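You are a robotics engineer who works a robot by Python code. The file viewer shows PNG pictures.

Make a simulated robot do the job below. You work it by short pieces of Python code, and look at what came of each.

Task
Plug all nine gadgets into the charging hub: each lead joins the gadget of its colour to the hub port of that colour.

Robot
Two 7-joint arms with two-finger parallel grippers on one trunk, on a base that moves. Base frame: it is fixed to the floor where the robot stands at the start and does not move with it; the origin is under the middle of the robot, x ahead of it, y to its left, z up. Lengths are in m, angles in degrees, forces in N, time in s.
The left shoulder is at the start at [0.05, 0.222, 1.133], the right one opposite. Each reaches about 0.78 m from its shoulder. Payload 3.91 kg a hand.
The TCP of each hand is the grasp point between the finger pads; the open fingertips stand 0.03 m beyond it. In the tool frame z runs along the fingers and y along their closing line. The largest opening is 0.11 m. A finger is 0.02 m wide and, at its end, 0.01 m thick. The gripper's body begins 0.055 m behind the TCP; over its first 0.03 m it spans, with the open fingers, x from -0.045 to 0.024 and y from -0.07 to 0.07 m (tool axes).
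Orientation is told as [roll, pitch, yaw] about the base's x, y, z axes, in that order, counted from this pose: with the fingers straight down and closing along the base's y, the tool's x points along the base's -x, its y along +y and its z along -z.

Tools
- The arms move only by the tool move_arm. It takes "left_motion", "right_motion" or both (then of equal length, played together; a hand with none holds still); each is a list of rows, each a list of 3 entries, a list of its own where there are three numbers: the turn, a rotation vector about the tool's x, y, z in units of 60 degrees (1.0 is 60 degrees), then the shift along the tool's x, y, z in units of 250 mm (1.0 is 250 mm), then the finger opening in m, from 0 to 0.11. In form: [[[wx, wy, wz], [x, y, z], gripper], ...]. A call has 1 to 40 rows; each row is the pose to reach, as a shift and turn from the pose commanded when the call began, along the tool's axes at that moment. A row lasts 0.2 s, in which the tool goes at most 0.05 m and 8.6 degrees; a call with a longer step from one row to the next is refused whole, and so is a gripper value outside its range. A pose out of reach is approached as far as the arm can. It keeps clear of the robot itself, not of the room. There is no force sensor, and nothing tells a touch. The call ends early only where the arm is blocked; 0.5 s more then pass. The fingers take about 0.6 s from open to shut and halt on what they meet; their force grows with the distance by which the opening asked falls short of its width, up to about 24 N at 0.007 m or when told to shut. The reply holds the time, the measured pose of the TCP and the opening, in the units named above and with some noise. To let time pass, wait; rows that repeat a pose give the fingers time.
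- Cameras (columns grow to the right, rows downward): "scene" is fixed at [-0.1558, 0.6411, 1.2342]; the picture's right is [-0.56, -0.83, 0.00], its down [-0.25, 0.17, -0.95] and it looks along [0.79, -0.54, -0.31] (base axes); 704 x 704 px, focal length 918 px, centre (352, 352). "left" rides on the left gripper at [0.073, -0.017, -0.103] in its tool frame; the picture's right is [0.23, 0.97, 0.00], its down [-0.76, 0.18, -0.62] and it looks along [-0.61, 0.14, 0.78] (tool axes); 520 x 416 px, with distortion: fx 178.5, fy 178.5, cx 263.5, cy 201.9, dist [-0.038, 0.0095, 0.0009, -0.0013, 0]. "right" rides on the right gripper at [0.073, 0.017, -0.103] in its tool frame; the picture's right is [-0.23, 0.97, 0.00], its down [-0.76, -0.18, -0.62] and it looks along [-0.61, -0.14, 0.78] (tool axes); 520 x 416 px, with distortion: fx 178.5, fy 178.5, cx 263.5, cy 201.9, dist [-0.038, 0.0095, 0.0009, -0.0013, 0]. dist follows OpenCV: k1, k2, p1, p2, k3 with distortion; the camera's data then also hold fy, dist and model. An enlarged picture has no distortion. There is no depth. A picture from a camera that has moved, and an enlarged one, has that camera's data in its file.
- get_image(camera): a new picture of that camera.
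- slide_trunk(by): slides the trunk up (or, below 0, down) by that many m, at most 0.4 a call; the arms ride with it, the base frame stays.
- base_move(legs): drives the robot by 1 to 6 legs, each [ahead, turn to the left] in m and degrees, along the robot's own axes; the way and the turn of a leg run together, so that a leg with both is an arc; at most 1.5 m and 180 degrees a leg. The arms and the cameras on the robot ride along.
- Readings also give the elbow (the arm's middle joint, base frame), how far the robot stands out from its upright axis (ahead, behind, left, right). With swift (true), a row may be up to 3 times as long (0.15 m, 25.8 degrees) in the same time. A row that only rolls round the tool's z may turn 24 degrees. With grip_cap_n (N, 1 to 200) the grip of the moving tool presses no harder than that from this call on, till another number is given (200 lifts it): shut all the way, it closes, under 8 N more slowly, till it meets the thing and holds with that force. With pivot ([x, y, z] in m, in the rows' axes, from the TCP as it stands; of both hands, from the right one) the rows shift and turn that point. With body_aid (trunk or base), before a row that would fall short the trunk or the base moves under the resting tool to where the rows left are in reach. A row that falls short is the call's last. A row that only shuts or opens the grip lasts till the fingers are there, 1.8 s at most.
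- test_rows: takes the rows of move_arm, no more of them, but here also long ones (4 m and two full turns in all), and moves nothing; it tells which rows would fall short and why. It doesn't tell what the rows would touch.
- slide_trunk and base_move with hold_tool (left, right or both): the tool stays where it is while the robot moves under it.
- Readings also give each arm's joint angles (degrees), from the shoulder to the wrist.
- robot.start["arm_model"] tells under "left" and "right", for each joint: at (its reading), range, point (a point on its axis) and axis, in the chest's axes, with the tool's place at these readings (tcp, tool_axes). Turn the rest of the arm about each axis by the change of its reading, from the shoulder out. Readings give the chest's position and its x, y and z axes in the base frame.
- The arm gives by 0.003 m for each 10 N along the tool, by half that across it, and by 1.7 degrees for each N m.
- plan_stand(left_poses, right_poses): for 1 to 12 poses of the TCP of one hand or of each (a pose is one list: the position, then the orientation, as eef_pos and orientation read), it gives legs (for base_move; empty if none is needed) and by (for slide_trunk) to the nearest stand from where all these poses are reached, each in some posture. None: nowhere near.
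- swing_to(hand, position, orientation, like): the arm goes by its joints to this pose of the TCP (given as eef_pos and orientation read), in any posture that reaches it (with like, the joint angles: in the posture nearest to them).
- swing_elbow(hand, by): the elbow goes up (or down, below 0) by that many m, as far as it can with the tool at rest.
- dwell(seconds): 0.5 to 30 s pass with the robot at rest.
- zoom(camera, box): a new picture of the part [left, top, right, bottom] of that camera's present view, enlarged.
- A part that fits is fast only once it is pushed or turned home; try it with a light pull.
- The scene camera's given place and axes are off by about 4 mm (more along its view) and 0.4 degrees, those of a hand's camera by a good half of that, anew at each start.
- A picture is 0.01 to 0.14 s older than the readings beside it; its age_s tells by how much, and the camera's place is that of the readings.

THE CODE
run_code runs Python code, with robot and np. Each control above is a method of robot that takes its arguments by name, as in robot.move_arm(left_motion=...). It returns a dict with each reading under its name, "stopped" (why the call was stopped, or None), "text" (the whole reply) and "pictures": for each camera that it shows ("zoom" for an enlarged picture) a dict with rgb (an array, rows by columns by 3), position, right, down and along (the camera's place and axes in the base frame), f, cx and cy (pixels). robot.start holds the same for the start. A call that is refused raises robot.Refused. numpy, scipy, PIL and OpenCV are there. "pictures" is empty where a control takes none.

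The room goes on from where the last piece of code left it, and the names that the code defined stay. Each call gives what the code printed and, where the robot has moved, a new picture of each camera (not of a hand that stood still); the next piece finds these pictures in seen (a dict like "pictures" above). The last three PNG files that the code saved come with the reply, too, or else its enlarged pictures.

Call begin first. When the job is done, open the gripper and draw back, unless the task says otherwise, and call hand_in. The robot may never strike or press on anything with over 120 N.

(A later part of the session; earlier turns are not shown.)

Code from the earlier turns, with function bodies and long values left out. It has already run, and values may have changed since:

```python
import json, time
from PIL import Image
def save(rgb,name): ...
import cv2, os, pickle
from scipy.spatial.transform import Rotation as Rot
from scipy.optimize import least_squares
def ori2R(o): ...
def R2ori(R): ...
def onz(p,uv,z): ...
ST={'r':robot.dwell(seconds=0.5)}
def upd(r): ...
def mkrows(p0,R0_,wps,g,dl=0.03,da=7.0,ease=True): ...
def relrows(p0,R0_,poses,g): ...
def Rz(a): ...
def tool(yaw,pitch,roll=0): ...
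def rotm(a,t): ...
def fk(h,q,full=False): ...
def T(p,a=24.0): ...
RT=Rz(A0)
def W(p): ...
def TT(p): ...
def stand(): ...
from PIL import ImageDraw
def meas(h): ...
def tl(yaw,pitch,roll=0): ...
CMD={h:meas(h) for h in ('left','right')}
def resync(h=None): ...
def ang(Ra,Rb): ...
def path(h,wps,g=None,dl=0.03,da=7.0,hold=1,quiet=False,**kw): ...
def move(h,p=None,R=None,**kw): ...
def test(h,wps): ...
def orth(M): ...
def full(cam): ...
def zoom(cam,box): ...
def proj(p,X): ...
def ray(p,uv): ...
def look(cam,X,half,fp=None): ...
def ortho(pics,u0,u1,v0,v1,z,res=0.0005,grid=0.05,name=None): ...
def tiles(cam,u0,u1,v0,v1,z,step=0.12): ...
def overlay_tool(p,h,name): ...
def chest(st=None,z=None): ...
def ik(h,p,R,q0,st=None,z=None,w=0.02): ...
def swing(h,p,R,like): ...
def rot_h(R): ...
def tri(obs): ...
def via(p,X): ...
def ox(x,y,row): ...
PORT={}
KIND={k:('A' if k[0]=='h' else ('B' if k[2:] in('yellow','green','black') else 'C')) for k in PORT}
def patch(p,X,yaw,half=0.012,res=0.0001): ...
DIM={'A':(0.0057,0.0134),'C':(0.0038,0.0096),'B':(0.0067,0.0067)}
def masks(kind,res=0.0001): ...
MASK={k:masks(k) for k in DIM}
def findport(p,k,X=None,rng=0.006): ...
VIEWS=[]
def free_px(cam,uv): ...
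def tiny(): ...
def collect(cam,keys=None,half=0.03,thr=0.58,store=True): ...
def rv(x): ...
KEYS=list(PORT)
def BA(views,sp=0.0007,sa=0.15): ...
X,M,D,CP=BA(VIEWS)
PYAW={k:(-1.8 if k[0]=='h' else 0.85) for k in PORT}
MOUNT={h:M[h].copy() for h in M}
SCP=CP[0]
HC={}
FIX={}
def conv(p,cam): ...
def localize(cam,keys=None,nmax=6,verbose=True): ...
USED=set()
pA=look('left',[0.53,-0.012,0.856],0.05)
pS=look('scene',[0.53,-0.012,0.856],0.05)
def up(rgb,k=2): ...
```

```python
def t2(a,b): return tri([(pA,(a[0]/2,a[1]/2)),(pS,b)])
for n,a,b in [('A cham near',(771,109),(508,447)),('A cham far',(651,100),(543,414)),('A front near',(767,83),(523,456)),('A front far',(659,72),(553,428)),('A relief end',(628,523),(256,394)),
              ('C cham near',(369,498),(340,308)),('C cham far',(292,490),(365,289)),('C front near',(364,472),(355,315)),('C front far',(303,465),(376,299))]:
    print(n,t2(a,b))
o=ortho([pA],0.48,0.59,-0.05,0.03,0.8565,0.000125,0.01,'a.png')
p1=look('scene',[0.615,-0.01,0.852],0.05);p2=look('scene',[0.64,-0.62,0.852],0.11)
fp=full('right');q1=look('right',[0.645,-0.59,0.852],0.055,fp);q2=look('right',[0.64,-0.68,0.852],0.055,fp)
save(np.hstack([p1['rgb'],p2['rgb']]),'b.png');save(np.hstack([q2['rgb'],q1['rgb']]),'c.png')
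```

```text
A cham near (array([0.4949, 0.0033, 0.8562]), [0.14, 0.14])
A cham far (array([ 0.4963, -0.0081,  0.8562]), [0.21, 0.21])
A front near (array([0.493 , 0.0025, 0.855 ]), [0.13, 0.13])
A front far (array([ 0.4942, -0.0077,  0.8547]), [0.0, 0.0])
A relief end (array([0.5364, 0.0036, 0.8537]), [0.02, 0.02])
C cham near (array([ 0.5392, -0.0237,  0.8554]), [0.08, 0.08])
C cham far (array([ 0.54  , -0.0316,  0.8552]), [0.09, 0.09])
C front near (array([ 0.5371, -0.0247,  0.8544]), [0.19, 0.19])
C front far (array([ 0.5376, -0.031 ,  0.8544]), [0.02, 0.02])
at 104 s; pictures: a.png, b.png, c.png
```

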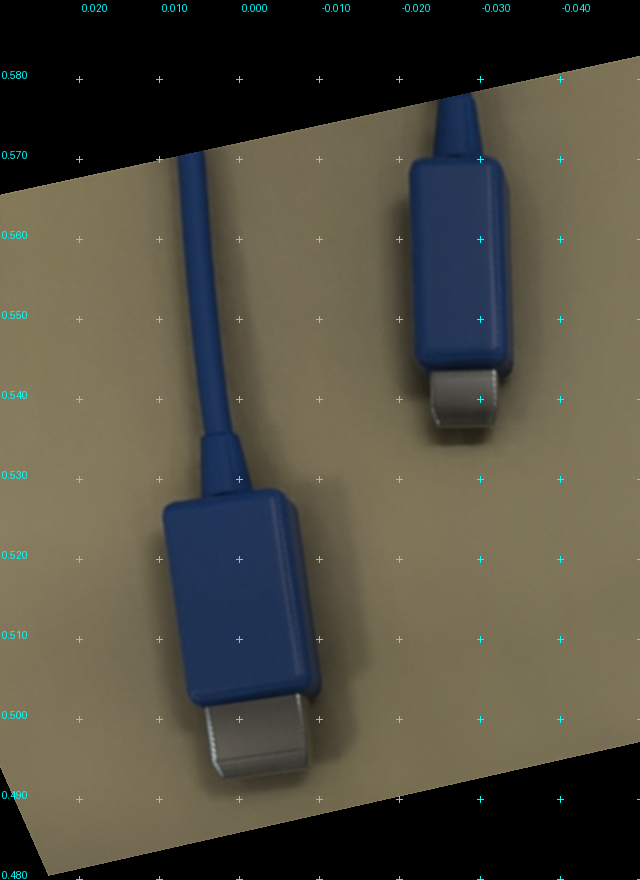

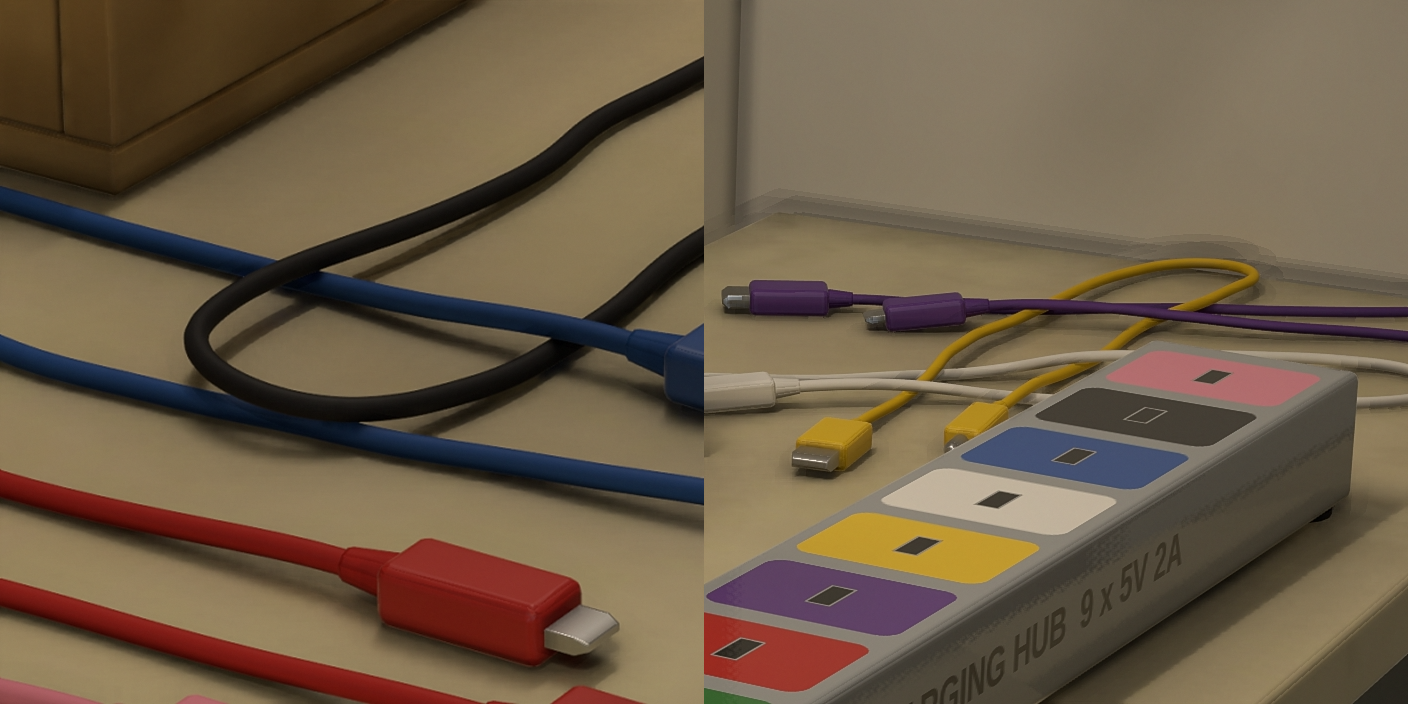

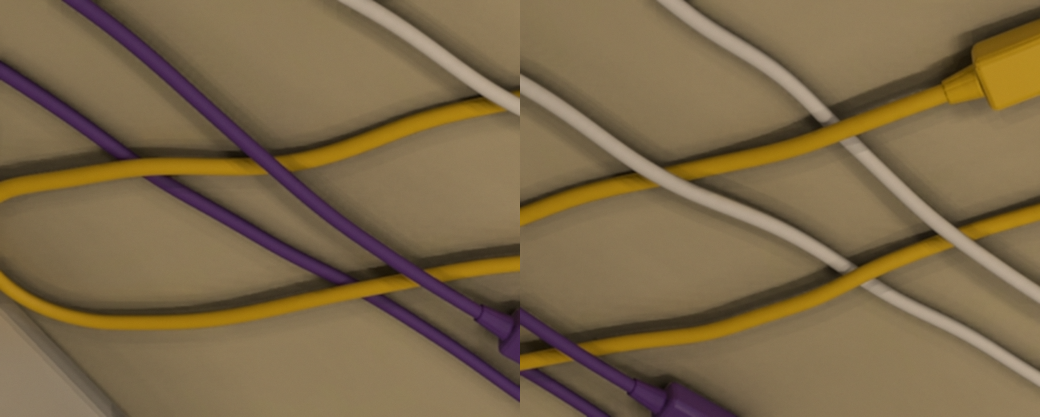

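```python
from scipy.spatial import ConvexHull
from scipy import ndimage as ndi
ZT=0.8498
PD={'A':dict(L=0.026,W=0.0165,H=0.008,r=0.0013,tl=0.009,tw=0.012,th=0.0045,c=0.002,ew=0.010,eh=0.0018),
    'C':dict(L=0.026,W=0.012,H=0.008,r=0.0013,tl=0.0067,tw=0.0083,th=0.0026,c=0.002,ew=0.0063,eh=0.0008),
    'B':dict(L=0.026,W=0.012,H=0.008,r=0.0013,tl=0.009,tw=0.0055,th=0.0055,c=0.002,ew=0.003,eh=0.003)}
_s=np.array([[np.cos(a)*np.cos(b),np.sin(a)*np.cos(b),np.sin(b)] for a in np.linspace(0,np.pi/2,4) for b in np.linspace(0,np.pi/2,4)])
def plugparts(kind,d=None):
    d=d or PD[kind];r=d['r']
    body=np.vstack([np.array([-d['L']/2,0,0])+np.array([sx,sy,sz])*(np.array([d['L']/2-r,d['W']/2-r,d['H']/2-r])+r*_s) for sx in(-1,1) for sy in(-1,1) for sz in(-1,1)])
    if kind=='B': ring=lambda w,h:np.array([[w/2*np.cos(a),h/2*np.sin(a)] for a in np.linspace(0,2*np.pi,16,endpoint=False)])
    else: ring=lambda w,h:np.array([[w/2*a,h/2*b] for a in(-1,1) for b in(-1,1)])
    tip=np.vstack([np.c_[np.full(len(q),x),q] for x,q in [(0,ring(d['tw'],d['th'])),(d['tl']-d['c'],ring(d['tw'],d['th'])),(d['tl'],ring(d['ew'],d['eh']))]])
    c=np.array([[np.cos(a),np.sin(a)] for a in np.linspace(0,2*np.pi,12,endpoint=False)])
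    rel=np.vstack([np.c_[np.full(12,-d['L']),c*0.0032],np.c_[np.full(12,-d['L']-0.008),c*0.0021]])
    return body,tip,rel
def rayhit(o,Xs,lo,hi,tmax=0.995):
    D=Xs-o
    with np.errstate(divide='ignore',invalid='ignore'):
        t1=(lo-o)/D;t2=(hi-o)/D
    tn=np.minimum(t1,t2).max(1);tf=np.maximum(t1,t2).min(1)
    return (tn<tf)&(tn<tmax)&(tf>0)
def fingerboxes(gap,m=0.0008):
    out=[]
    for s in(-1,1):
        for z0,z1,t in[(0.0,0.03,0.0105),(-0.055,0.003,0.0145)]:
            y=sorted([s*(gap/2-m),s*(gap/2+t+m)]);out.append((np.array([-0.01-m,y[0],z0]),np.array([0.01+m,y[1],z1+m])))
    out.append((np.array([-0.025,-0.056,-0.105]),np.array([0.025,0.056,-0.054])));return out
def contour(p,kind,pose,occ=(),step=0.0008,d=None,zmin=None):
    P,R=pose;parts=plugparts(kind,d);uvs=[proj(p,q@R.T+P) for q in parts];hulls=[ConvexHull(uv).vertices for uv in uvs]
    pts=[];nrm=[];lab=[]
    for i,(q,uv,hv) in enumerate(zip(parts,uvs,hulls)):
        px=step*p['f']/np.linalg.norm(P-p['C']);acc=0
        for a,b in zip(hv,np.roll(hv,-1)):
            e=uv[b]-uv[a];l=np.linalg.norm(e)
            if l<1e-6: continue
            n=np.array([e[1],-e[0]])/l
            while acc<l:
                s=acc/l;acc+=px;x=uv[a]+e*s
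                if any(cv2.pointPolygonTest(uvs[j][hulls[j]].astype(np.float32),(float(x[0]),float(x[1])),True)>-1 for j in range(3) if j!=i and not (i==0 and j==1 and False)): continue
                if i==2 and abs(q[a,0]-q[b,0])<1e-6: continue
                pts.append(q[a]+(q[b]-q[a])*s);nrm.append(n);lab.append(i)
            acc-=l
    pts=np.array(pts);nrm=np.array(nrm);lab=np.array(lab);Xw=pts@R.T+P;keep=np.ones(len(pts),bool)
    for (Pt,Rt,gap) in occ:
        o=Rt.T@(p['C']-Pt);Xt=(Xw-Pt)@Rt
        for lo,hi in fingerboxes(gap): keep&=~rayhit(o,Xt,lo,hi,1.003)
    if zmin is not None: keep&=Xw[:,2]>zmin
    uv=proj(p,Xw);H,Wd=p['rgb'].shape[:2];keep&=(uv[:,0]>3)&(uv[:,0]<Wd-3)&(uv[:,1]>3)&(uv[:,1]<H-3)
    return pts[keep],nrm[keep],lab[keep]
def grads(p,sig):
    key=('g',round(sig,2))
    if key not in p:
        I=np.sqrt(p['rgb'].astype(np.float32)*255);I=cv2.GaussianBlur(I,(0,0),sig)
        p[key]=(cv2.Sobel(I,cv2.CV_32F,1,0)*sig/8*2.5,cv2.Sobel(I,cv2.CV_32F,0,1)*sig/8*2.5)
    return p[key]
def escore(p,Xw,nrm,sig,w):
    N,K=Xw.shape[:2];uv=proj(p,Xw.reshape(-1,3)).reshape(N,K,2).astype(np.float32)-0.5
    gx,gy=grads(p,sig);g=cv2.remap(gx,uv[...,0],uv[...,1],cv2.INTER_LINEAR)*nrm[None,:,0,None]+cv2.remap(gy,uv[...,0],uv[...,1],cv2.INTER_LINEAR)*nrm[None,:,1,None]
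    m=np.sqrt((g**2).sum(-1));return (m/(m+35)*w).sum(1)
RNG=np.random.default_rng(0)
def fitplug(pics,kind,pose,sd,occ=(),d=None,zmin=None,iters=9,N=1500,prior=1.0):
    "sd: 6 sigmas in the plug frame (mm, deg); turn about the body middle"
    P0,R0p=pose;sd=np.array(sd,float)*np.r_[[1e-3]*3,[np.pi/180]*3];mu=np.zeros(6);cov=np.diag(sd**2);c0=np.array([-0.010,0,0])
    def mk(x): Rr=R0p@rv(x[3:]);return P0+R0p@(x[:3]+c0)-Rr@c0,Rr
    for it in range(iters):
        cs=[contour(p,kind,mk(mu),occ,d=d,zmin=zmin) for p in pics]
        xs=RNG.multivariate_normal(mu,cov,N*(3 if it==0 else 1));xs[0]=mu
        Rs=R0p@Rot.from_rotvec(xs[:,3:]).as_matrix();Ps=P0+(xs[:,:3]+c0)@R0p.T-Rs@c0
        sc=np.zeros(len(xs));per=[]
        for p,(pts,nrm,lab) in zip(pics,cs):
            if len(pts)==0: per.append(np.zeros(len(xs)));continue
            ppm=p['f']/np.linalg.norm(P0-p['C'])*0.001;sig=max(1.0,round(2*ppm*[0.7,0.55,0.4,0.3,0.25,0.2][min(it,5)])/2)
            w=np.array([1,2.0,0.7])[lab];s=escore(p,np.einsum('nij,kj->nki',Rs,pts)+Ps[:,None],nrm,sig,w);sc+=s;per.append(s/w.sum())
        sc-=prior*0.5*((xs/sd)**2).sum(1)
        el=xs[np.argsort(-sc)[:25 if it else 15]];mu=el.mean(0);cov=np.cov(el.T)*2.0+np.diag((sd*0.02)**2)
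    return mk(mu),[round(float(s[0]),2) for s in per]
def drawplug(p,kind,pose,occ=(),k=2,crop=None,extra=None,d=None,zmin=None,size=None):
    pts,nrm,lab=contour(p,kind,pose,occ,step=0.001,d=d,zmin=zmin);uv=proj(p,pts@pose[1].T+pose[0]) if len(pts) else np.zeros((0,2))
    im=p['rgb'];o=np.zeros(2)
    if crop is not None:
        c=proj(p,crop[0])[0];hw=crop[1]*p['f']/np.linalg.norm(crop[0]-p['C']);size=size or 440;k=size/(2*hw);o=c-hw
        im=cv2.warpAffine(im,np.array([[k,0,-k*o[0]+0.5*k-0.5],[0,k,-k*o[1]+0.5*k-0.5]]),(size,size),flags=cv2.INTER_CUBIC)
    else: im=up(im,k)
    im=(255*(im/255.)**0.75).astype(np.uint8);I=Image.fromarray(im);D=ImageDraw.Draw(I)
    for x in (uv-o)*k: D.rectangle([x[0]-1,x[1]-1,x[0],x[1]],fill=(0,255,255))
    if extra is not None:
        for x in (proj(p,extra)-o)*k: D.rectangle([x[0]-1,x[1]-1,x[0],x[1]],fill=(255,0,255))
    im=np.array(I)
    return im[::-1,::-1] if p['cam']!='scene' and crop is not None else im
def flatpose(u,v,yaw,z=None):
    "u,v: middle of the body"
    R=Rz(yaw);return np.array([u,v,ZT+0.004 if z is None else z])+R@np.array([0.013,0,0]),R
def desc(pose):
    P,R=pose;e=Rot.from_matrix(R).as_euler('ZYX',degrees=True);return 'mid %s yaw %.1f pitch %.1f roll %.1f'%(P-R[:,0]*0.013,e[0],e[1],e[2])
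t0=time.time();ims=[]
for kind,g in [('A',(0.5155,0.0,187)),('C',(0.557,-0.0275,181))]:
    pose,s=fitplug([pA,pS],kind,flatpose(*g),[1.5,1.5,0.7,2,2,3]);print(kind,desc(pose),s,time.time()-t0)
    ims.append(np.hstack([drawplug(p,kind,pose,crop=(pose[0]-pose[1][:,0]*0.011,0.026),size=520) for p in(pA,pS)]))
save(np.vstack(ims),'a.png')
```

```text
A mid [0.5153 0.0004 0.8539] yaw -172.3 pitch -0.1 roll -0.5 [0.34, 0.59] 2.3106846809387207
C mid [ 0.5571 -0.0273  0.8544] yaw -179.1 pitch 1.8 roll -0.1 [0.44, 0.53] 3.8350906372070312
at 104 s; pictures: a.png
```

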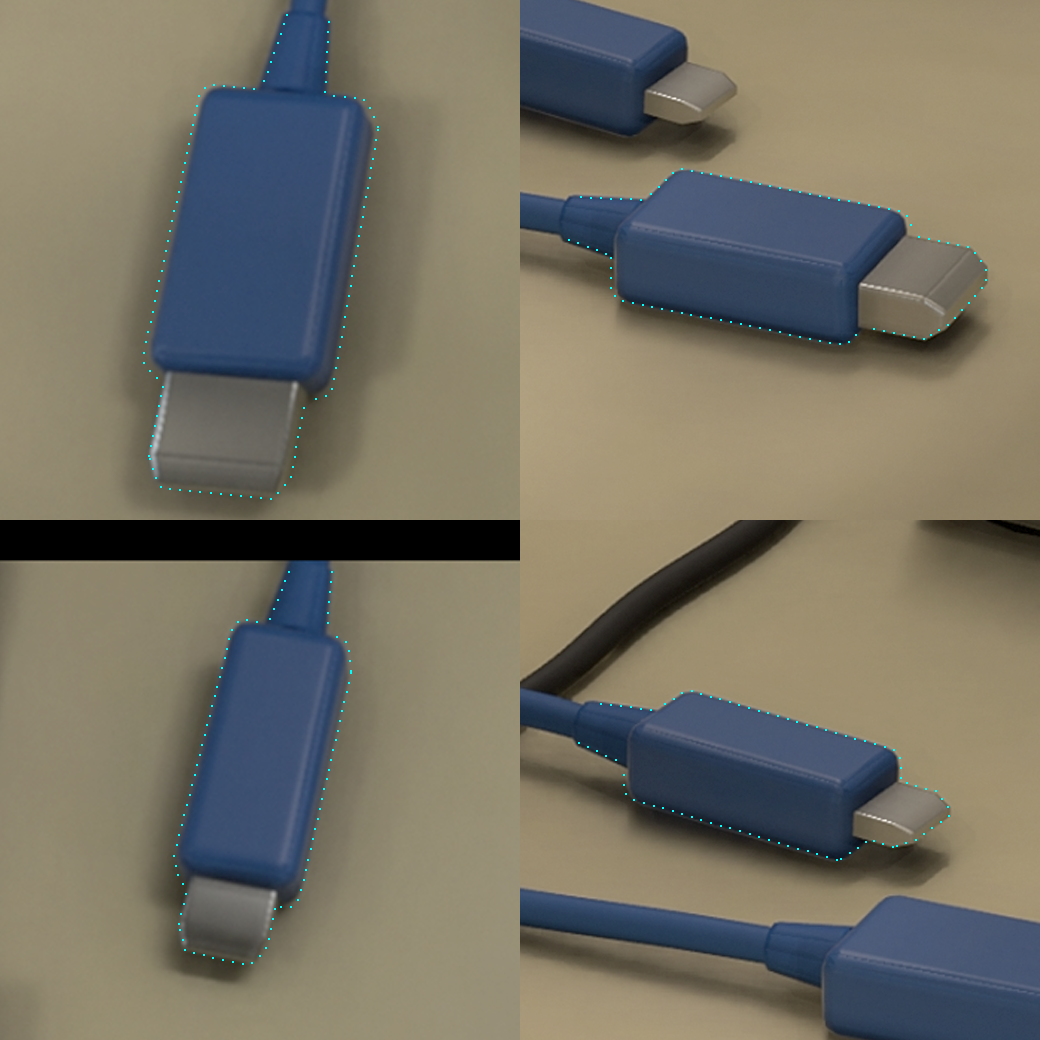

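```python
def score(pics,kind,pose,d):
    s=0
    for p in pics:
        pts,nrm,lab=contour(p,kind,pose,d=d,step=0.0004);w=np.array([1,2.0,0.7])[lab]
        s+=escore(p,(pts@pose[1].T+pose[0])[None],nrm,1.0,w)[0]/w.sum()
    return s
def tune(pics,kind,pose,keys):
    d=dict(PD[kind])
    for rep in range(3):
        pose,s=fitplug(pics,kind,pose,[0.4,0.4,0.4,1,1,1],d=d,N=600)
        for k in keys:
            vals=d[k]+np.arange(-4,5)*0.0001;d[k]=round(float(vals[np.argmax([score(pics,kind,pose,{**d,k:v}) for v in vals])]),5)
    pose,s=fitplug(pics,kind,pose,[0.4,0.4,0.4,1,1,1],d=d,N=600);print(kind,d,desc(pose),s);return d,pose
ks=['W','H','L','r','tl','tw','th','ew','eh']
dA,_=tune([pA,pS],'A',flatpose(0.5153,0.0004,187.7),ks);dC,_=tune([pA,pS],'C',flatpose(0.5571,-0.0273,180.9),ks)
move('left',[0.56,0.06,0.96],tl(0,5),g=0.11,hold=3);localize('left')
pB=look('left',[0.55,0.15,0.854],0.04);pBs=look('scene',[0.55,0.15,0.854],0.04)
pose,s=fitplug([pB,pBs],'B',flatpose(0.553,0.150,180),[2,2,0.7,2,2,3]);dB,pose=tune([pB,pBs],'B',pose,['W','H','L','r','tl'])
im1=np.hstack([drawplug(p,'B',pose,d=dB,crop=(pose[0]-pose[1][:,0]*0.011,0.026),size=480) for p in(pB,pBs)])
def fingerpts(P,R,gap):
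    out=[]
    for s in(-1,1):
        for y in (gap/2,gap/2+0.01):
            out+=[[x,s*y,0.03] for x in np.linspace(-0.01,0.01,11)]
            for x in(-0.01,0.01): out+=[[x,s*y,z] for z in np.linspace(0.01,0.03,11)]
    return np.array(out)@R.T+P
def crop(p,X,half,size=440,extra=None,gam=0.75):
    c=proj(p,X)[0];hw=half*p['f']/np.linalg.norm(X-p['C']);k=size/(2*hw);o=c-hw
    im=cv2.warpAffine(p['rgb'],np.array([[k,0,-k*o[0]+0.5*k-0.5],[0,k,-k*o[1]+0.5*k-0.5]]),(size,size),flags=cv2.INTER_CUBIC)
    I=Image.fromarray((255*(im/255.)**gam).astype(np.uint8));D=ImageDraw.Draw(I)
    if extra is not None:
        for x in (proj(p,extra)-o)*k: D.rectangle([x[0]-1,x[1]-1,x[0],x[1]],fill=(255,0,255))
    im=np.array(I);return im[::-1,::-1] if p['cam']!='scene' else im
move('left',[0.54,-0.04,0.94],tl(0,0),g=0.02,hold=5);localize('left')
fp=full('left');P,R=fp['tool'];Xf=P+R[:,2]*0.025;ex=fingerpts(P,R,ST['r']['left_finger_gap'])
im2=np.hstack([crop(look(c,Xf,0.04),Xf,0.028,480,ex,0.55) for c in('left','scene')])
save(np.vstack([im1,im2]),'a.png')
```

```text
A {'L': 0.0259, 'W': 0.0159, 'H': 0.0083, 'r': 0.0016, 'tl': 0.009, 'tw': 0.0117, 'th': 0.0047, 'c': 0.002, 'ew': 0.0107, 'eh': 0.002} mid [0.5154 0.0004 0.8539] yaw -172.5 pitch -0.1 roll 0.4 [0.42, 0.6]
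C {'L': 0.0257, 'W': 0.0117, 'H': 0.0083, 'r': 0.0015, 'tl': 0.0067, 'tw': 0.0081, 'th': 0.0026, 'c': 0.002, 'ew': 0.0069, 'eh': 0.001} mid [ 0.5572 -0.0273  0.8544] yaw -179.1 pitch 2.0 roll 0.4 [0.47, 0.55]
left at [0.559  0.059  0.9577] err mm [-1.  -1.  -2.3] deg [ 0.3  -0.   -0.13] gap 0.1098 q [85.9, 41.8, -96.0, 100.2, 89.5, -84.8, 58.3]
loc left [ 0.  -0.3  0.3] [-0.01 -0.    0.  ] {'h_orange': 0.0}
B {'L': 0.026, 'W': 0.0119, 'H': 0.0081, 'r': 0.0015, 'tl': 0.009, 'tw': 0.0055, 'th': 0.0055, 'c': 0.002, 'ew': 0.003, 'eh': 0.003} mid [0.5507 0.1494 0.8539] yaw -179.2 pitch 0.2 roll 1.1 [0.42, 0.49]
left at [ 0.5412 -0.0403  0.9391] err mm [ 1.2 -0.3 -0.9] deg [ 0.2  0.3 -0.1] gap 0.0203 q [85.7, 27.6, -98.0, 101.8, 84.4, -81.2, 74.8]
loc left [-0.8  0.5  0.1] [-0.01  0.01 -0.05] {'h_orange': 0.0, 'h_green': 0.02, 'h_red': 0.02}
at 107 s; pictures: scene, left, a.png
```

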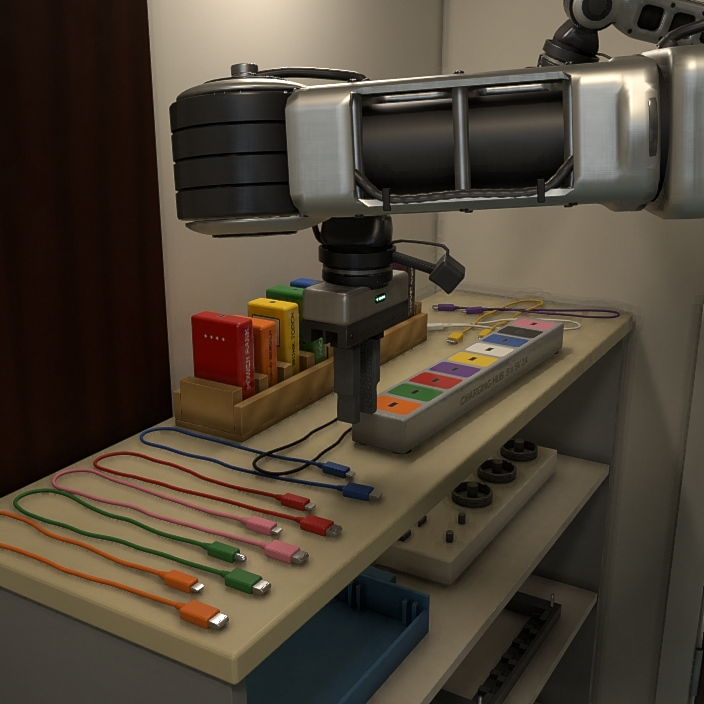

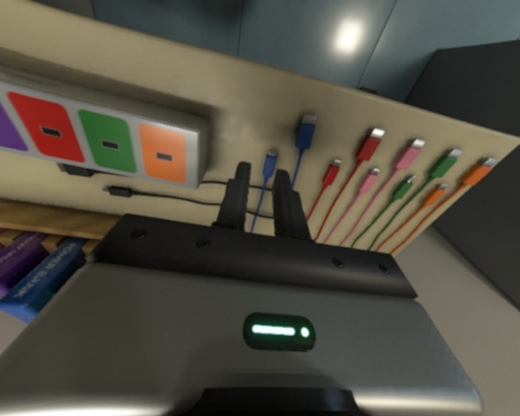

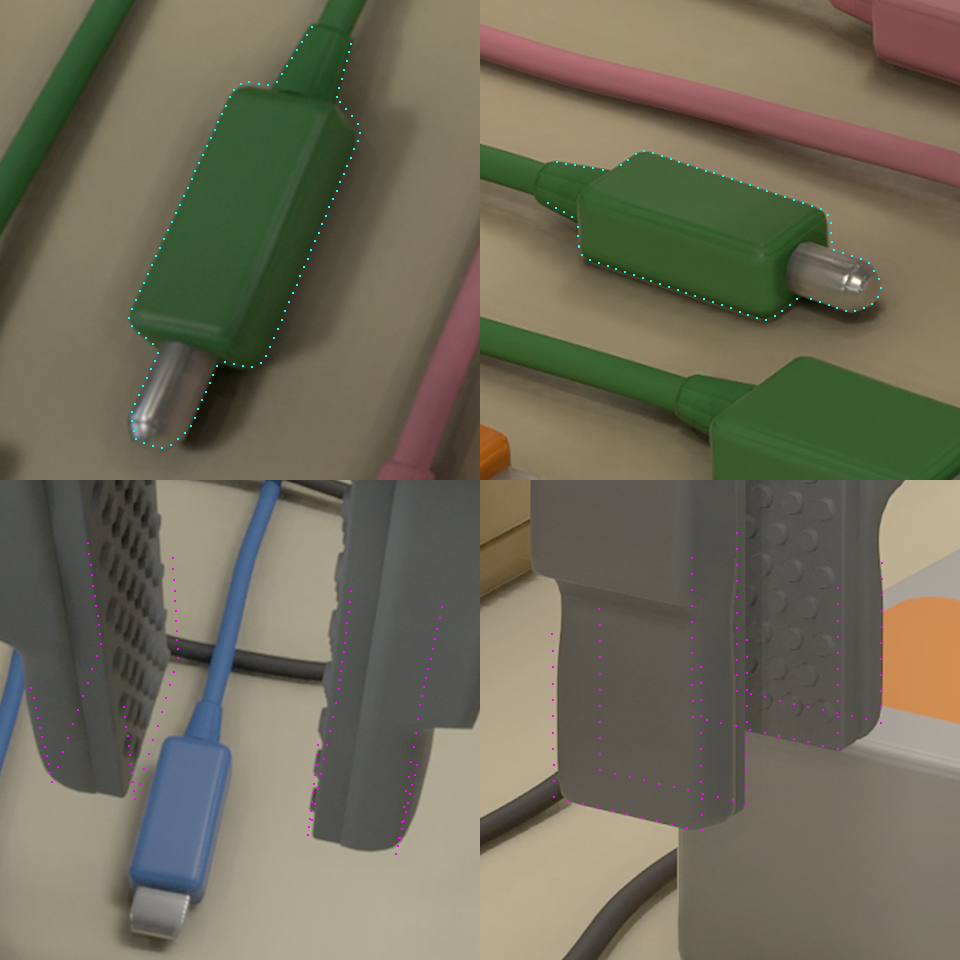

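```python
PD['A'].update(W=0.016,H=0.0082,r=0.0015,tw=0.0119,th=0.0046,ew=0.0104,eh=0.002)
PD['C'].update(W=0.0118,H=0.0082,r=0.0015,tw=0.0082,ew=0.0066,eh=0.0009)
PD['B'].update(W=0.0118,H=0.0082,r=0.0015)
def toolpose(h,loc=True,**kw):
    if loc: localize(h,**kw)
    return full(h)['tool']
move('left',[0.53,-0.12,0.96],tl(0,-45),hold=3,quiet=True)
move('left',[0.52,-0.17,0.95],tl(0,-45),hold=3)
P0,_=toolpose('left',nmax=3,verbose=False);m0=meas('left')[0];c0=CMD['left'][0].copy()
for d in [(0,0,0),(0.5,0,0),(0.5,0,0),(-0.5,0,0),(-0.5,0,0),(0,0.5,0),(0,0.5,0),(0,-1,0),(0,0,-1),(0,0,-3),(0,0,-5),(0,0,-5),(0,0,14)]:
    move('left',CMD['left'][0]+np.array(d)*0.001,dl=0.003,hold=2,quiet=True)
    P,R=toolpose('left',nmax=3,verbose=False)
    print('cmd',((CMD['left'][0]-c0)*1000).round(2),'cam',((P-P0)*1000).round(2),'meas',((meas('left')[0]-m0)*1000).round(2),np.degrees(Rot.from_matrix(R@CMD['left'][1].T).as_rotvec()).round(2),ST['r']['time_s'])
tiny()
```

```text
left at [ 0.5205 -0.1684  0.9492] err mm [ 0.5  1.6 -0.8] deg [0.28 0.3  0.08] gap 0.0203 q [82.9, 1.0, -108.5, 110.0, 35.8, -94.4, 115.8]
cmd [0. 0. 0.] cam [0.09 0.2  0.02] meas [0.08 0.18 0.  ] [0.36 0.15 0.13] 111.0
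cmd [0.5 0.  0. ] cam [ 0.14  0.28 -0.02] meas [0.12 0.27 0.  ] [0.36 0.16 0.14] 111.7
cmd [1. 0. 0.] cam [ 0.86 -0.54  1.1 ] meas [ 0.5 -1.1  0.4] [0.31 0.27 0.15] 112.4
cmd [0.5 0.  0. ] cam [-0.57 -0.24  0.  ] meas [-0.32 -0.95 -0.4 ] [0.35 0.23 0.16] 113.1
cmd [0. 0. 0.] cam [-1.29  0.42  1.11] meas [-0.76  0.01  1.2 ] [0.35 0.22 0.21] 113.8
cmd [0.  0.5 0. ] cam [-1.19  0.54  1.06] meas [-0.72  0.1   1.1 ] [0.36 0.22 0.23] 114.5
cmd [0. 1. 0.] cam [-0.71  2.01  1.01] meas [-0.16  0.62  1.  ] [0.33 0.28 0.16] 115.2
cmd [0. 0. 0.] cam [-1.23  0.67  0.06] meas [-1.16  0.84 -0.5 ] [0.33 0.2  0.11] 115.9
cmd [ 0.  0. -1.] cam [-1.29  0.6  -1.06] meas [-0.83 -0.4  -0.4 ] [0.36 0.21 0.15] 116.6
cmd [ 0.  0. -4.] cam [-1.21  0.54 -3.64] meas [-2.9  -0.13 -4.1 ] [0.35 0.25 0.13] 117.5
cmd [ 0.  0. -9.] cam [-1.87  0.05 -9.27] meas [-1.31 -0.73 -9.7 ] [0.3  0.28 0.1 ] 118.4
cmd [  0.   0. -14.] cam [ -1.86   0.03 -14.03] meas [ -1.28  -0.42 -13.7 ] [0.35 0.22 0.2 ] 119.3
cmd [0. 0. 0.] cam [-0.76  0.88  0.47] meas [-1.13 -0.81  0.3 ] [0.31 0.3  0.14] 120.8
at 121 s; pictures: scene, left, t.png
```

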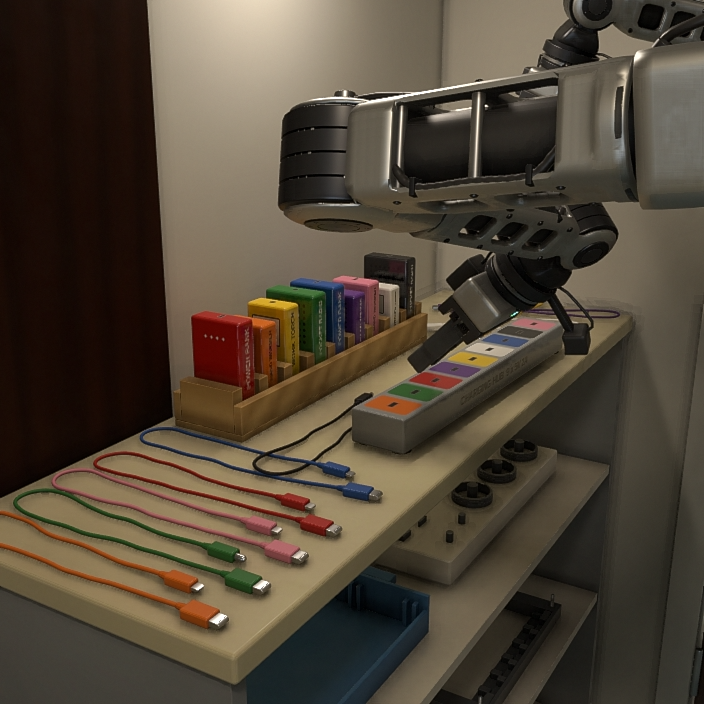

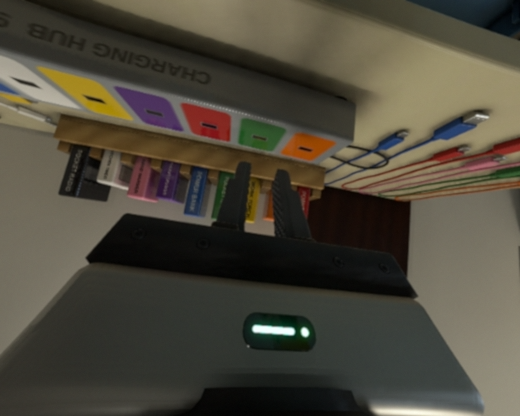

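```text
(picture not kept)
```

```python
UP=np.array([0,0,1.0])
def grasp_pose(pose,theta,s=None,flip=False,clr=0.0006,dyaw=0):
    P,R=pose;a=R[:,0].copy();a[2]=0;a/=np.linalg.norm(a);a0=a.copy();a=Rz(dyaw)@a;t=np.radians(theta)
    z=-np.cos(t)*UP+np.sin(t)*a;x=np.cos(t)*a+np.sin(t)*UP
    if theta==0: ref=P-a0*(0.013 if s is None else s);ref[2]=ZT+clr;p=ref-0.03*z
    else: ref=P-a0*(0.018 if s is None else s);ref[2]=ZT+clr;p=ref+0.01*x-0.03*z
    if flip: x=-x
    return p,np.array([x,np.cross(z,x),z]).T
def occs(p):
    out=[]
    for h in('left','right'):
        Pm,Rm=p['tool'] if p['cam']==h else TOOLFIX.get((h,ST['r']['time_s']),meas(h))
        out.append((Pm,Rm,ST['r'][h+'_finger_gap']))
    return out
TOOLFIX={}
def mid(pose): return pose[0]-pose[1][:,0]*0.011
def seeplug(h,kind,pose,sd=(2,2,0.4,2,2,4),cams=(),loc=True,half=0.04,size=400,zmin=None,prior=1.0):
    if loc: localize(h,nmax=3,verbose=False)
    pics=[look(c,mid(pose),half if c!='scene' else max(half,0.05)) for c in (h,)+tuple(cams)]
    TOOLFIX[(h,ST['r']['time_s'])]=pics[0]['tool'];oc=occs(pics[0])
    pose,s=fitplug(pics,kind,pose,sd,oc,zmin=zmin,prior=prior)
    ST['im']=np.hstack([drawplug(p,kind,pose,oc,crop=(mid(pose),0.03),size=size,zmin=zmin) for p in pics]);ST['pics']=pics
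    print('plug',kind,desc(pose),s);return pose,pics[0]['tool']
def goto(h,p,R,act,**kw):
    "move so that the actual pose (act) becomes p,R"
    c,Rc=CMD[h];return move(h,c+(p-act[0]),orth(R@act[1].T@Rc),**kw)
def approach(h,kind,pose,theta,s=None,flip=False,cams=(),dyaw=0,open_=0.010,hs=(0.045,0.014),via=(),sd=(2.5,2.5,0.4,2,2,5),loc=True):
    g=PD[kind]['W']+open_;p,R=grasp_pose(pose,theta,s,flip,dyaw=dyaw)
    path(h,list(via)+[(p+UP*hs[0],R)],g=g,hold=2);
    if not ST['ok']: return None
    pose,act=seeplug(h,kind,pose,sd,cams,loc);ims=[ST['im']]
    for hh in hs[1:]:
        p,R=grasp_pose(pose,theta,s,flip,dyaw=dyaw);goto(h,p+UP*hh,R,act,dl=0.012,hold=2,quiet=True)
        if not ST['ok']: return None
        pose,act=seeplug(h,kind,pose,(1.2,1.2,0.4,1.5,1.5,2),cams,loc);ims.append(ST['im'])
    p,R=grasp_pose(pose,theta,s,flip,dyaw=dyaw);print('to go mm',((p-act[0])*1000).round(1))
    save(np.hstack(ims) if len(cams)==0 else np.vstack(ims),'a.png')
    return dict(h=h,kind=kind,pose=pose,act=act,p=p,R=R)
HELD={}
def rel(tool_,pose): return tool_[1].T@(pose[0]-tool_[0]),tool_[1].T@pose[1]
def unrel(tool_,r): return tool_[0]+tool_[1]@r[0],tool_[1]@r[1]
def grab(J,lift=0.02,cams=(),loc=True):
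    h=J['h'];goto(h,J['p'],J['R'],J['act'],dl=0.005,hold=1,quiet=True)
    if not ST['ok']: return
    print('down: meas-goal mm',((meas(h)[0]-J['p'])*1000).round(1))
    move(h,g=0.0,hold=4,quiet=True);print('gap',ST['r'][h+'_finger_gap'])
    tl_=toolpose(h,loc,nmax=3,verbose=False);print('cam-goal mm',((tl_[0]-J['p'])*1000).round(1));r=rel(tl_,J['pose']);r[0][1]=0
    # the jaws square the plug up
    a=r[1][:,0].copy();a[1]=0;a/=np.linalg.norm(a);y=np.array([0,np.sign(r[1][1,1]),0.]);r=(r[0],np.array([a,y,np.cross(a,y)]).T)
    HELD[h]=dict(kind=J['kind'],rel=r)
    move(h,CMD[h][0]+UP*lift,dl=0.008,hold=1,quiet=True);print('gap',ST['r'][h+'_finger_gap'])
    inhand(h,cams,loc=loc)
def inhand(h,cams=(),sd=(0.8,0.5,0.6,1.5,2,1.5),loc=True,zmin=None,keep=True):
    H=HELD[h];tl_=toolpose(h,loc,nmax=4,verbose=False)
    pose,act=seeplug(h,H['kind'],unrel(tl_,H['rel']),sd,cams,False,zmin=zmin);r=rel(act,pose)
    print('in hand: front',(r[0]*1000).round(2),'change',((r[0]-H['rel'][0])*1000).round(2),'axis',r[1][:,0].round(3),'turn',np.degrees(Rot.from_matrix(r[1]@H['rel'][1].T).as_rotvec()).round(1))
    if keep: H['rel']=r
    save(ST['im'],'a.png');return pose,act
move('left',[0.50,-0.08,1.0],tl(0,-20),quiet=True)
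J=approach('left','C',flatpose(0.5572,-0.0273,180.9),0,cams=('scene',))
```

```text
left at [ 0.5555 -0.0269  0.9249] err mm [-1.7  0.4 -0.5] deg [ 0.2  0.1 -0. ] gap 0.0215 q [78.3, 29.1, -93.0, 98.4, 78.7, -83.1, 71.1]
plug C mid [ 0.5573 -0.0275  0.8543] yaw -178.8 pitch 2.0 roll -0.2 [0.47, 0.52]
plug C mid [ 0.5571 -0.0271  0.8545] yaw -178.6 pitch 2.0 roll 0.4 [0.53, 0.48]
to go mm [ -1.3   0.6 -15.5]
at 125 s; pictures: scene, left, a.png
```

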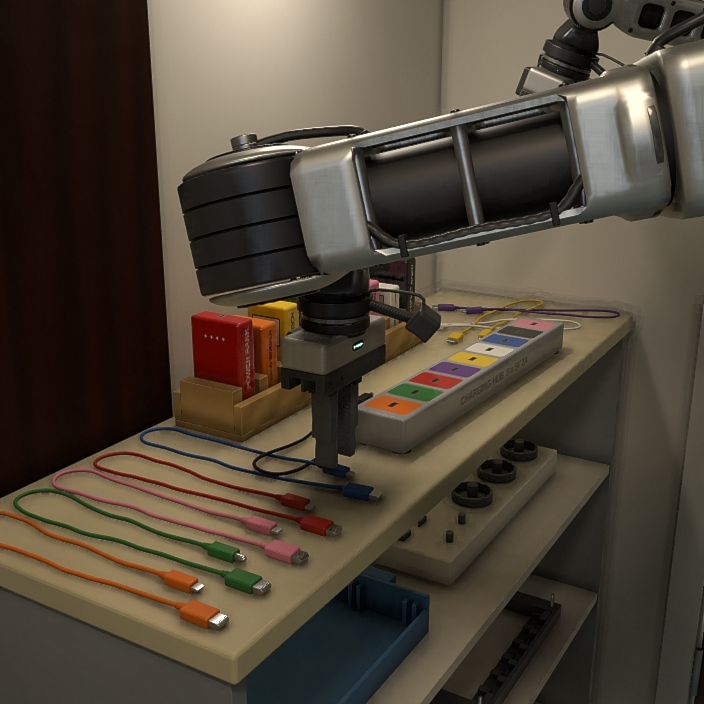

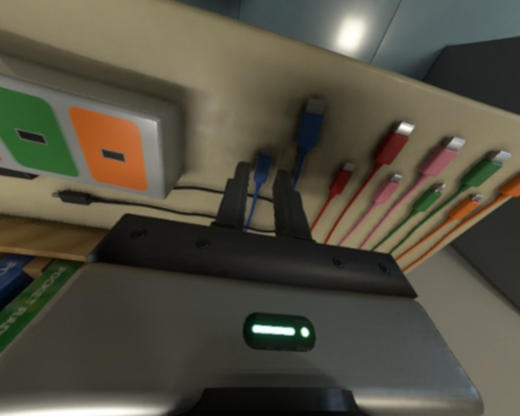

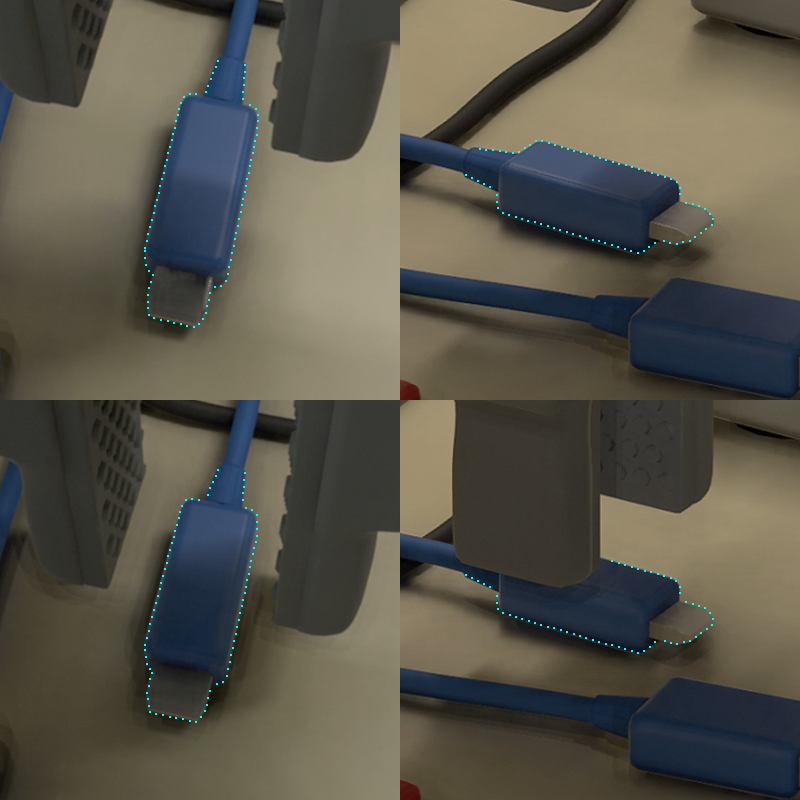

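```python
grab(J,0.02,cams=('scene',))
im=ST['im'];p=look('scene',[0.63,-0.03,0.86],0.13);save(p['rgb'],'b.png')
```

```text
down: meas-goal mm [-2.2  0.2 -0.3]
gap 0.011
cam-goal mm [-1.9  1.1  0.2]
gap 0.011
plug C mid [ 0.5583 -0.0267  0.8756] yaw -178.2 pitch 1.8 roll 0.2 [0.47, 0.44]
in hand: front [11.12  0.4  26.04] change [-0.04  0.4  -0.55] axis [ 1.    -0.001  0.031] turn [ 0.3  0.2 -0.1]
at 128 s; pictures: scene, left, a.png, b.png
```

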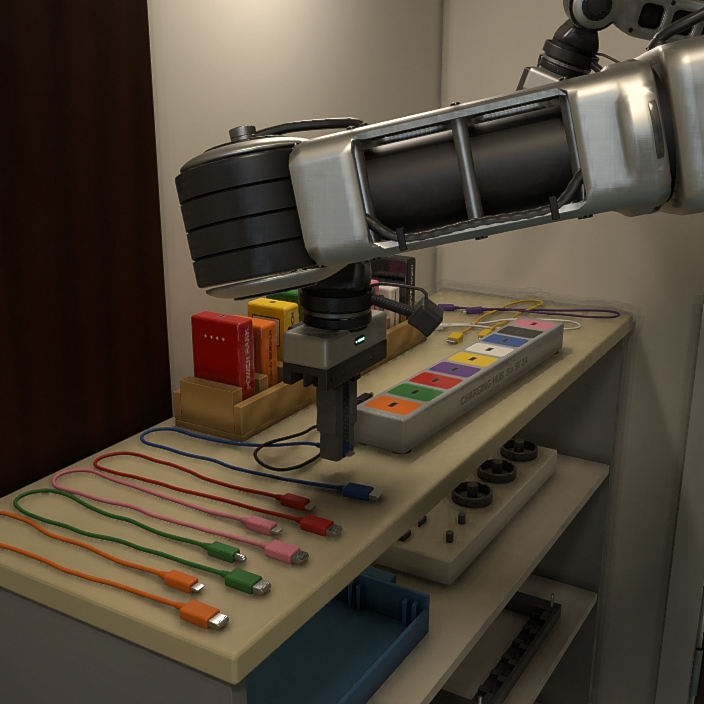

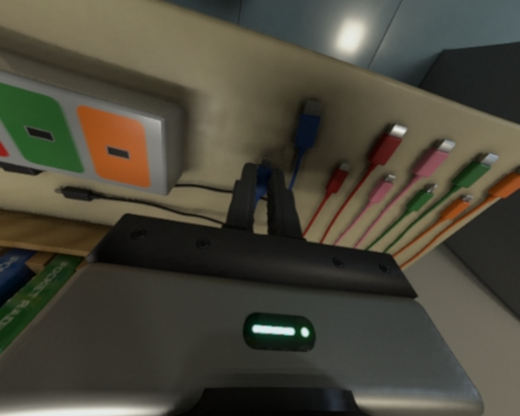

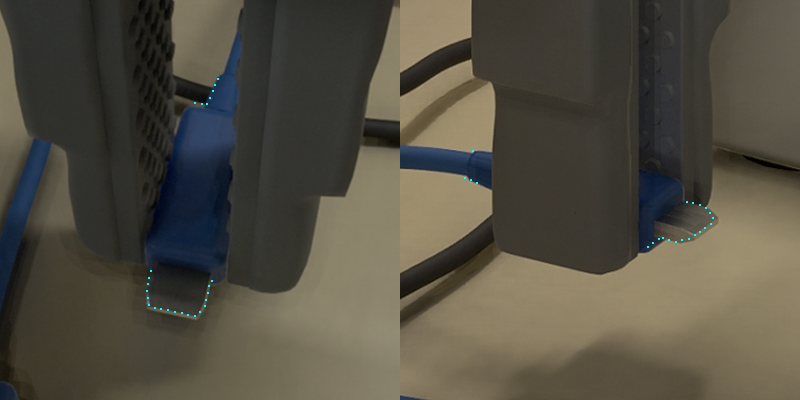

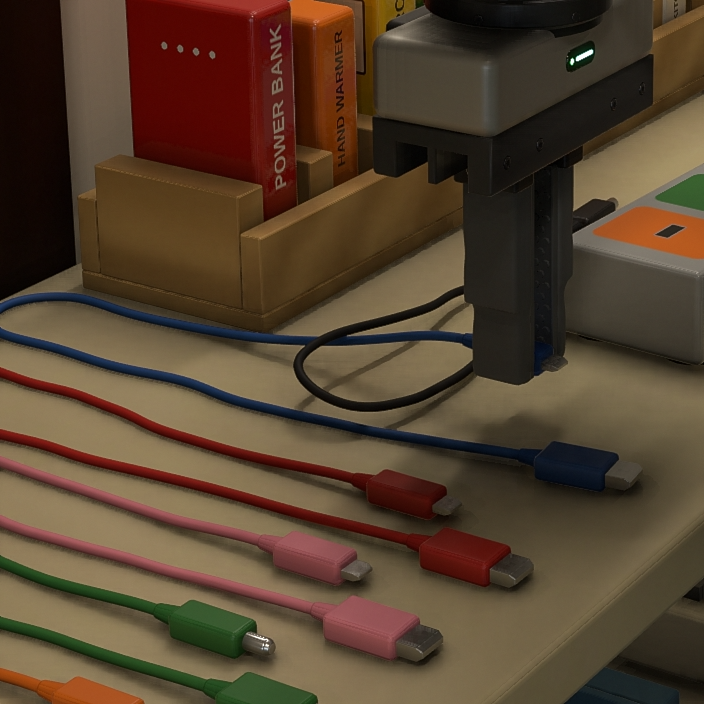

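```python
def tool_for(h,pose):
    r=HELD[h]['rel'];R=pose[1]@r[1].T;return pose[0]-R@r[0],R
def vtool(h,u,v,yaw,dz=0.0):
    "vertical-grip tool pose that puts the body middle at u,v with the plug at yaw"
    r=HELD[h]['rel'];R=tl(yaw-(180 if r[1][0,0]>0 else 0),0);m=R@(r[0]-r[1][:,0]*0.013)
    return np.array([u-m[0],v-m[1],ZT+0.0306+dz]),R
def topview(h,u0,u1,v0,v1,z=0.853,res=0.0005,step=0.13,name='a.png'):
    return ortho(tiles(h,u0,u1,v0,v1,z,step),u0,u1,v0,v1,z,res,0.05 if res>0.0003 else 0.02,name)
path('left',[vtool('left',0.575,-0.055,215,0.018),vtool('left',0.60,-0.08,245,0.016),vtool('left',0.617,-0.092,266,0.014)],dl=0.015,hold=2)
p=look('scene',[0.63,-0.06,0.86],0.11);save(p['rgb'],'b.png')
p=look('left',[0.617,-0.092,0.86],0.06);save(p['rgb'][::-1,::-1],'a.png')
```

```text
left at [ 0.6163 -0.0929  0.8956] err mm [-1.   1.   1.2] deg [ 0.4  -0.03  0.  ] gap 0.011 q [72.4, 11.2, -87.4, 71.5, 73.7, -84.1, 146.7]
at 131 s; pictures: scene, left, b.png, a.png
```

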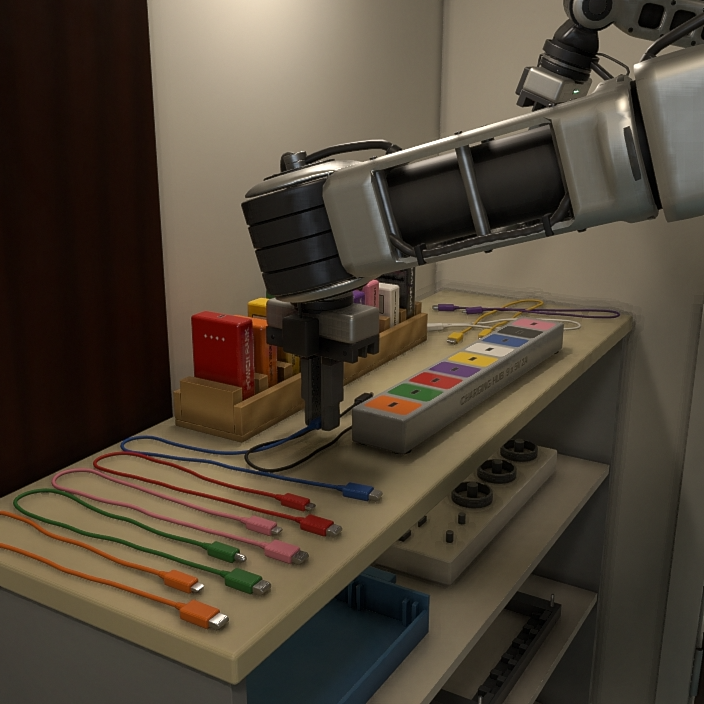

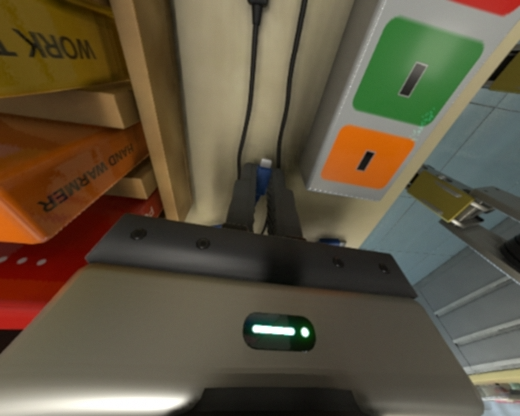

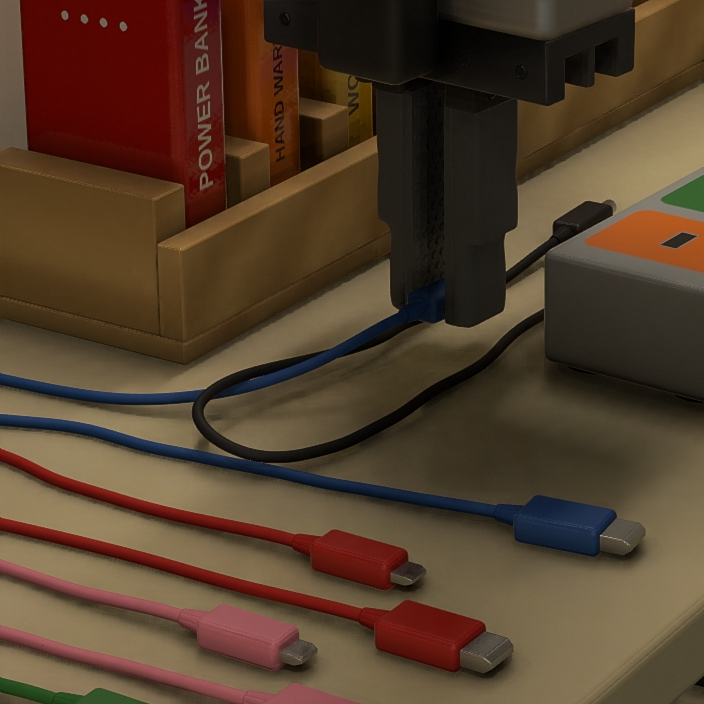

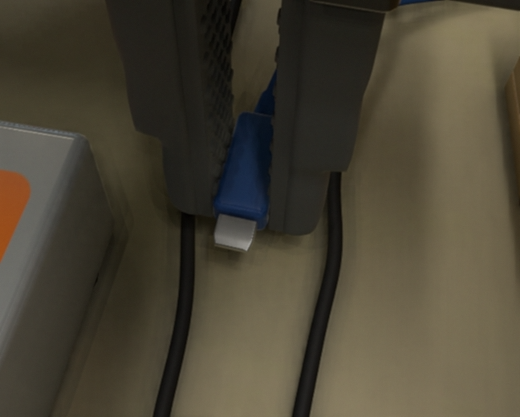

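```python
path('left',[vtool('left',0.618,-0.092,266,0.0015)],dl=0.005,hold=1)
move('left',g=0.0165,hold=3,quiet=True);HELD.pop('left')
move('left',CMD['left'][0]+UP*0.05,dl=0.015,quiet=True)
move('left',[0.60,-0.06,1.03],tl(0,0),g=0.11,hold=3)
localize('left');topview('left',0.48,0.80,-0.30,0.12)
```

```text
left at [ 0.6168 -0.0928  0.8828] err mm [-1.5  1.1  0.9] deg [ 0.2  -0.01 -0.1 ] gap 0.011 q [71.2, 10.5, -87.7, 69.9, 72.8, -82.9, 145.9]
left at [ 0.5997 -0.0592  1.0303] err mm [-0.3  0.8  0.3] deg [0.  0.  0.1] gap 0.11 q [86.4, 20.4, -83.0, 86.1, 86.3, -95.5, 65.4]
loc left [-0.2  0.6  0.1] [0.   0.03 0.02] {'h_orange': 0.02, 'h_green': 0.01, 'h_red': 0.01, 'h_purple': 0.02, 'h_yellow': 0.02, 'g_purple': 0.03}
at 138 s; pictures: scene, left, a.png
```

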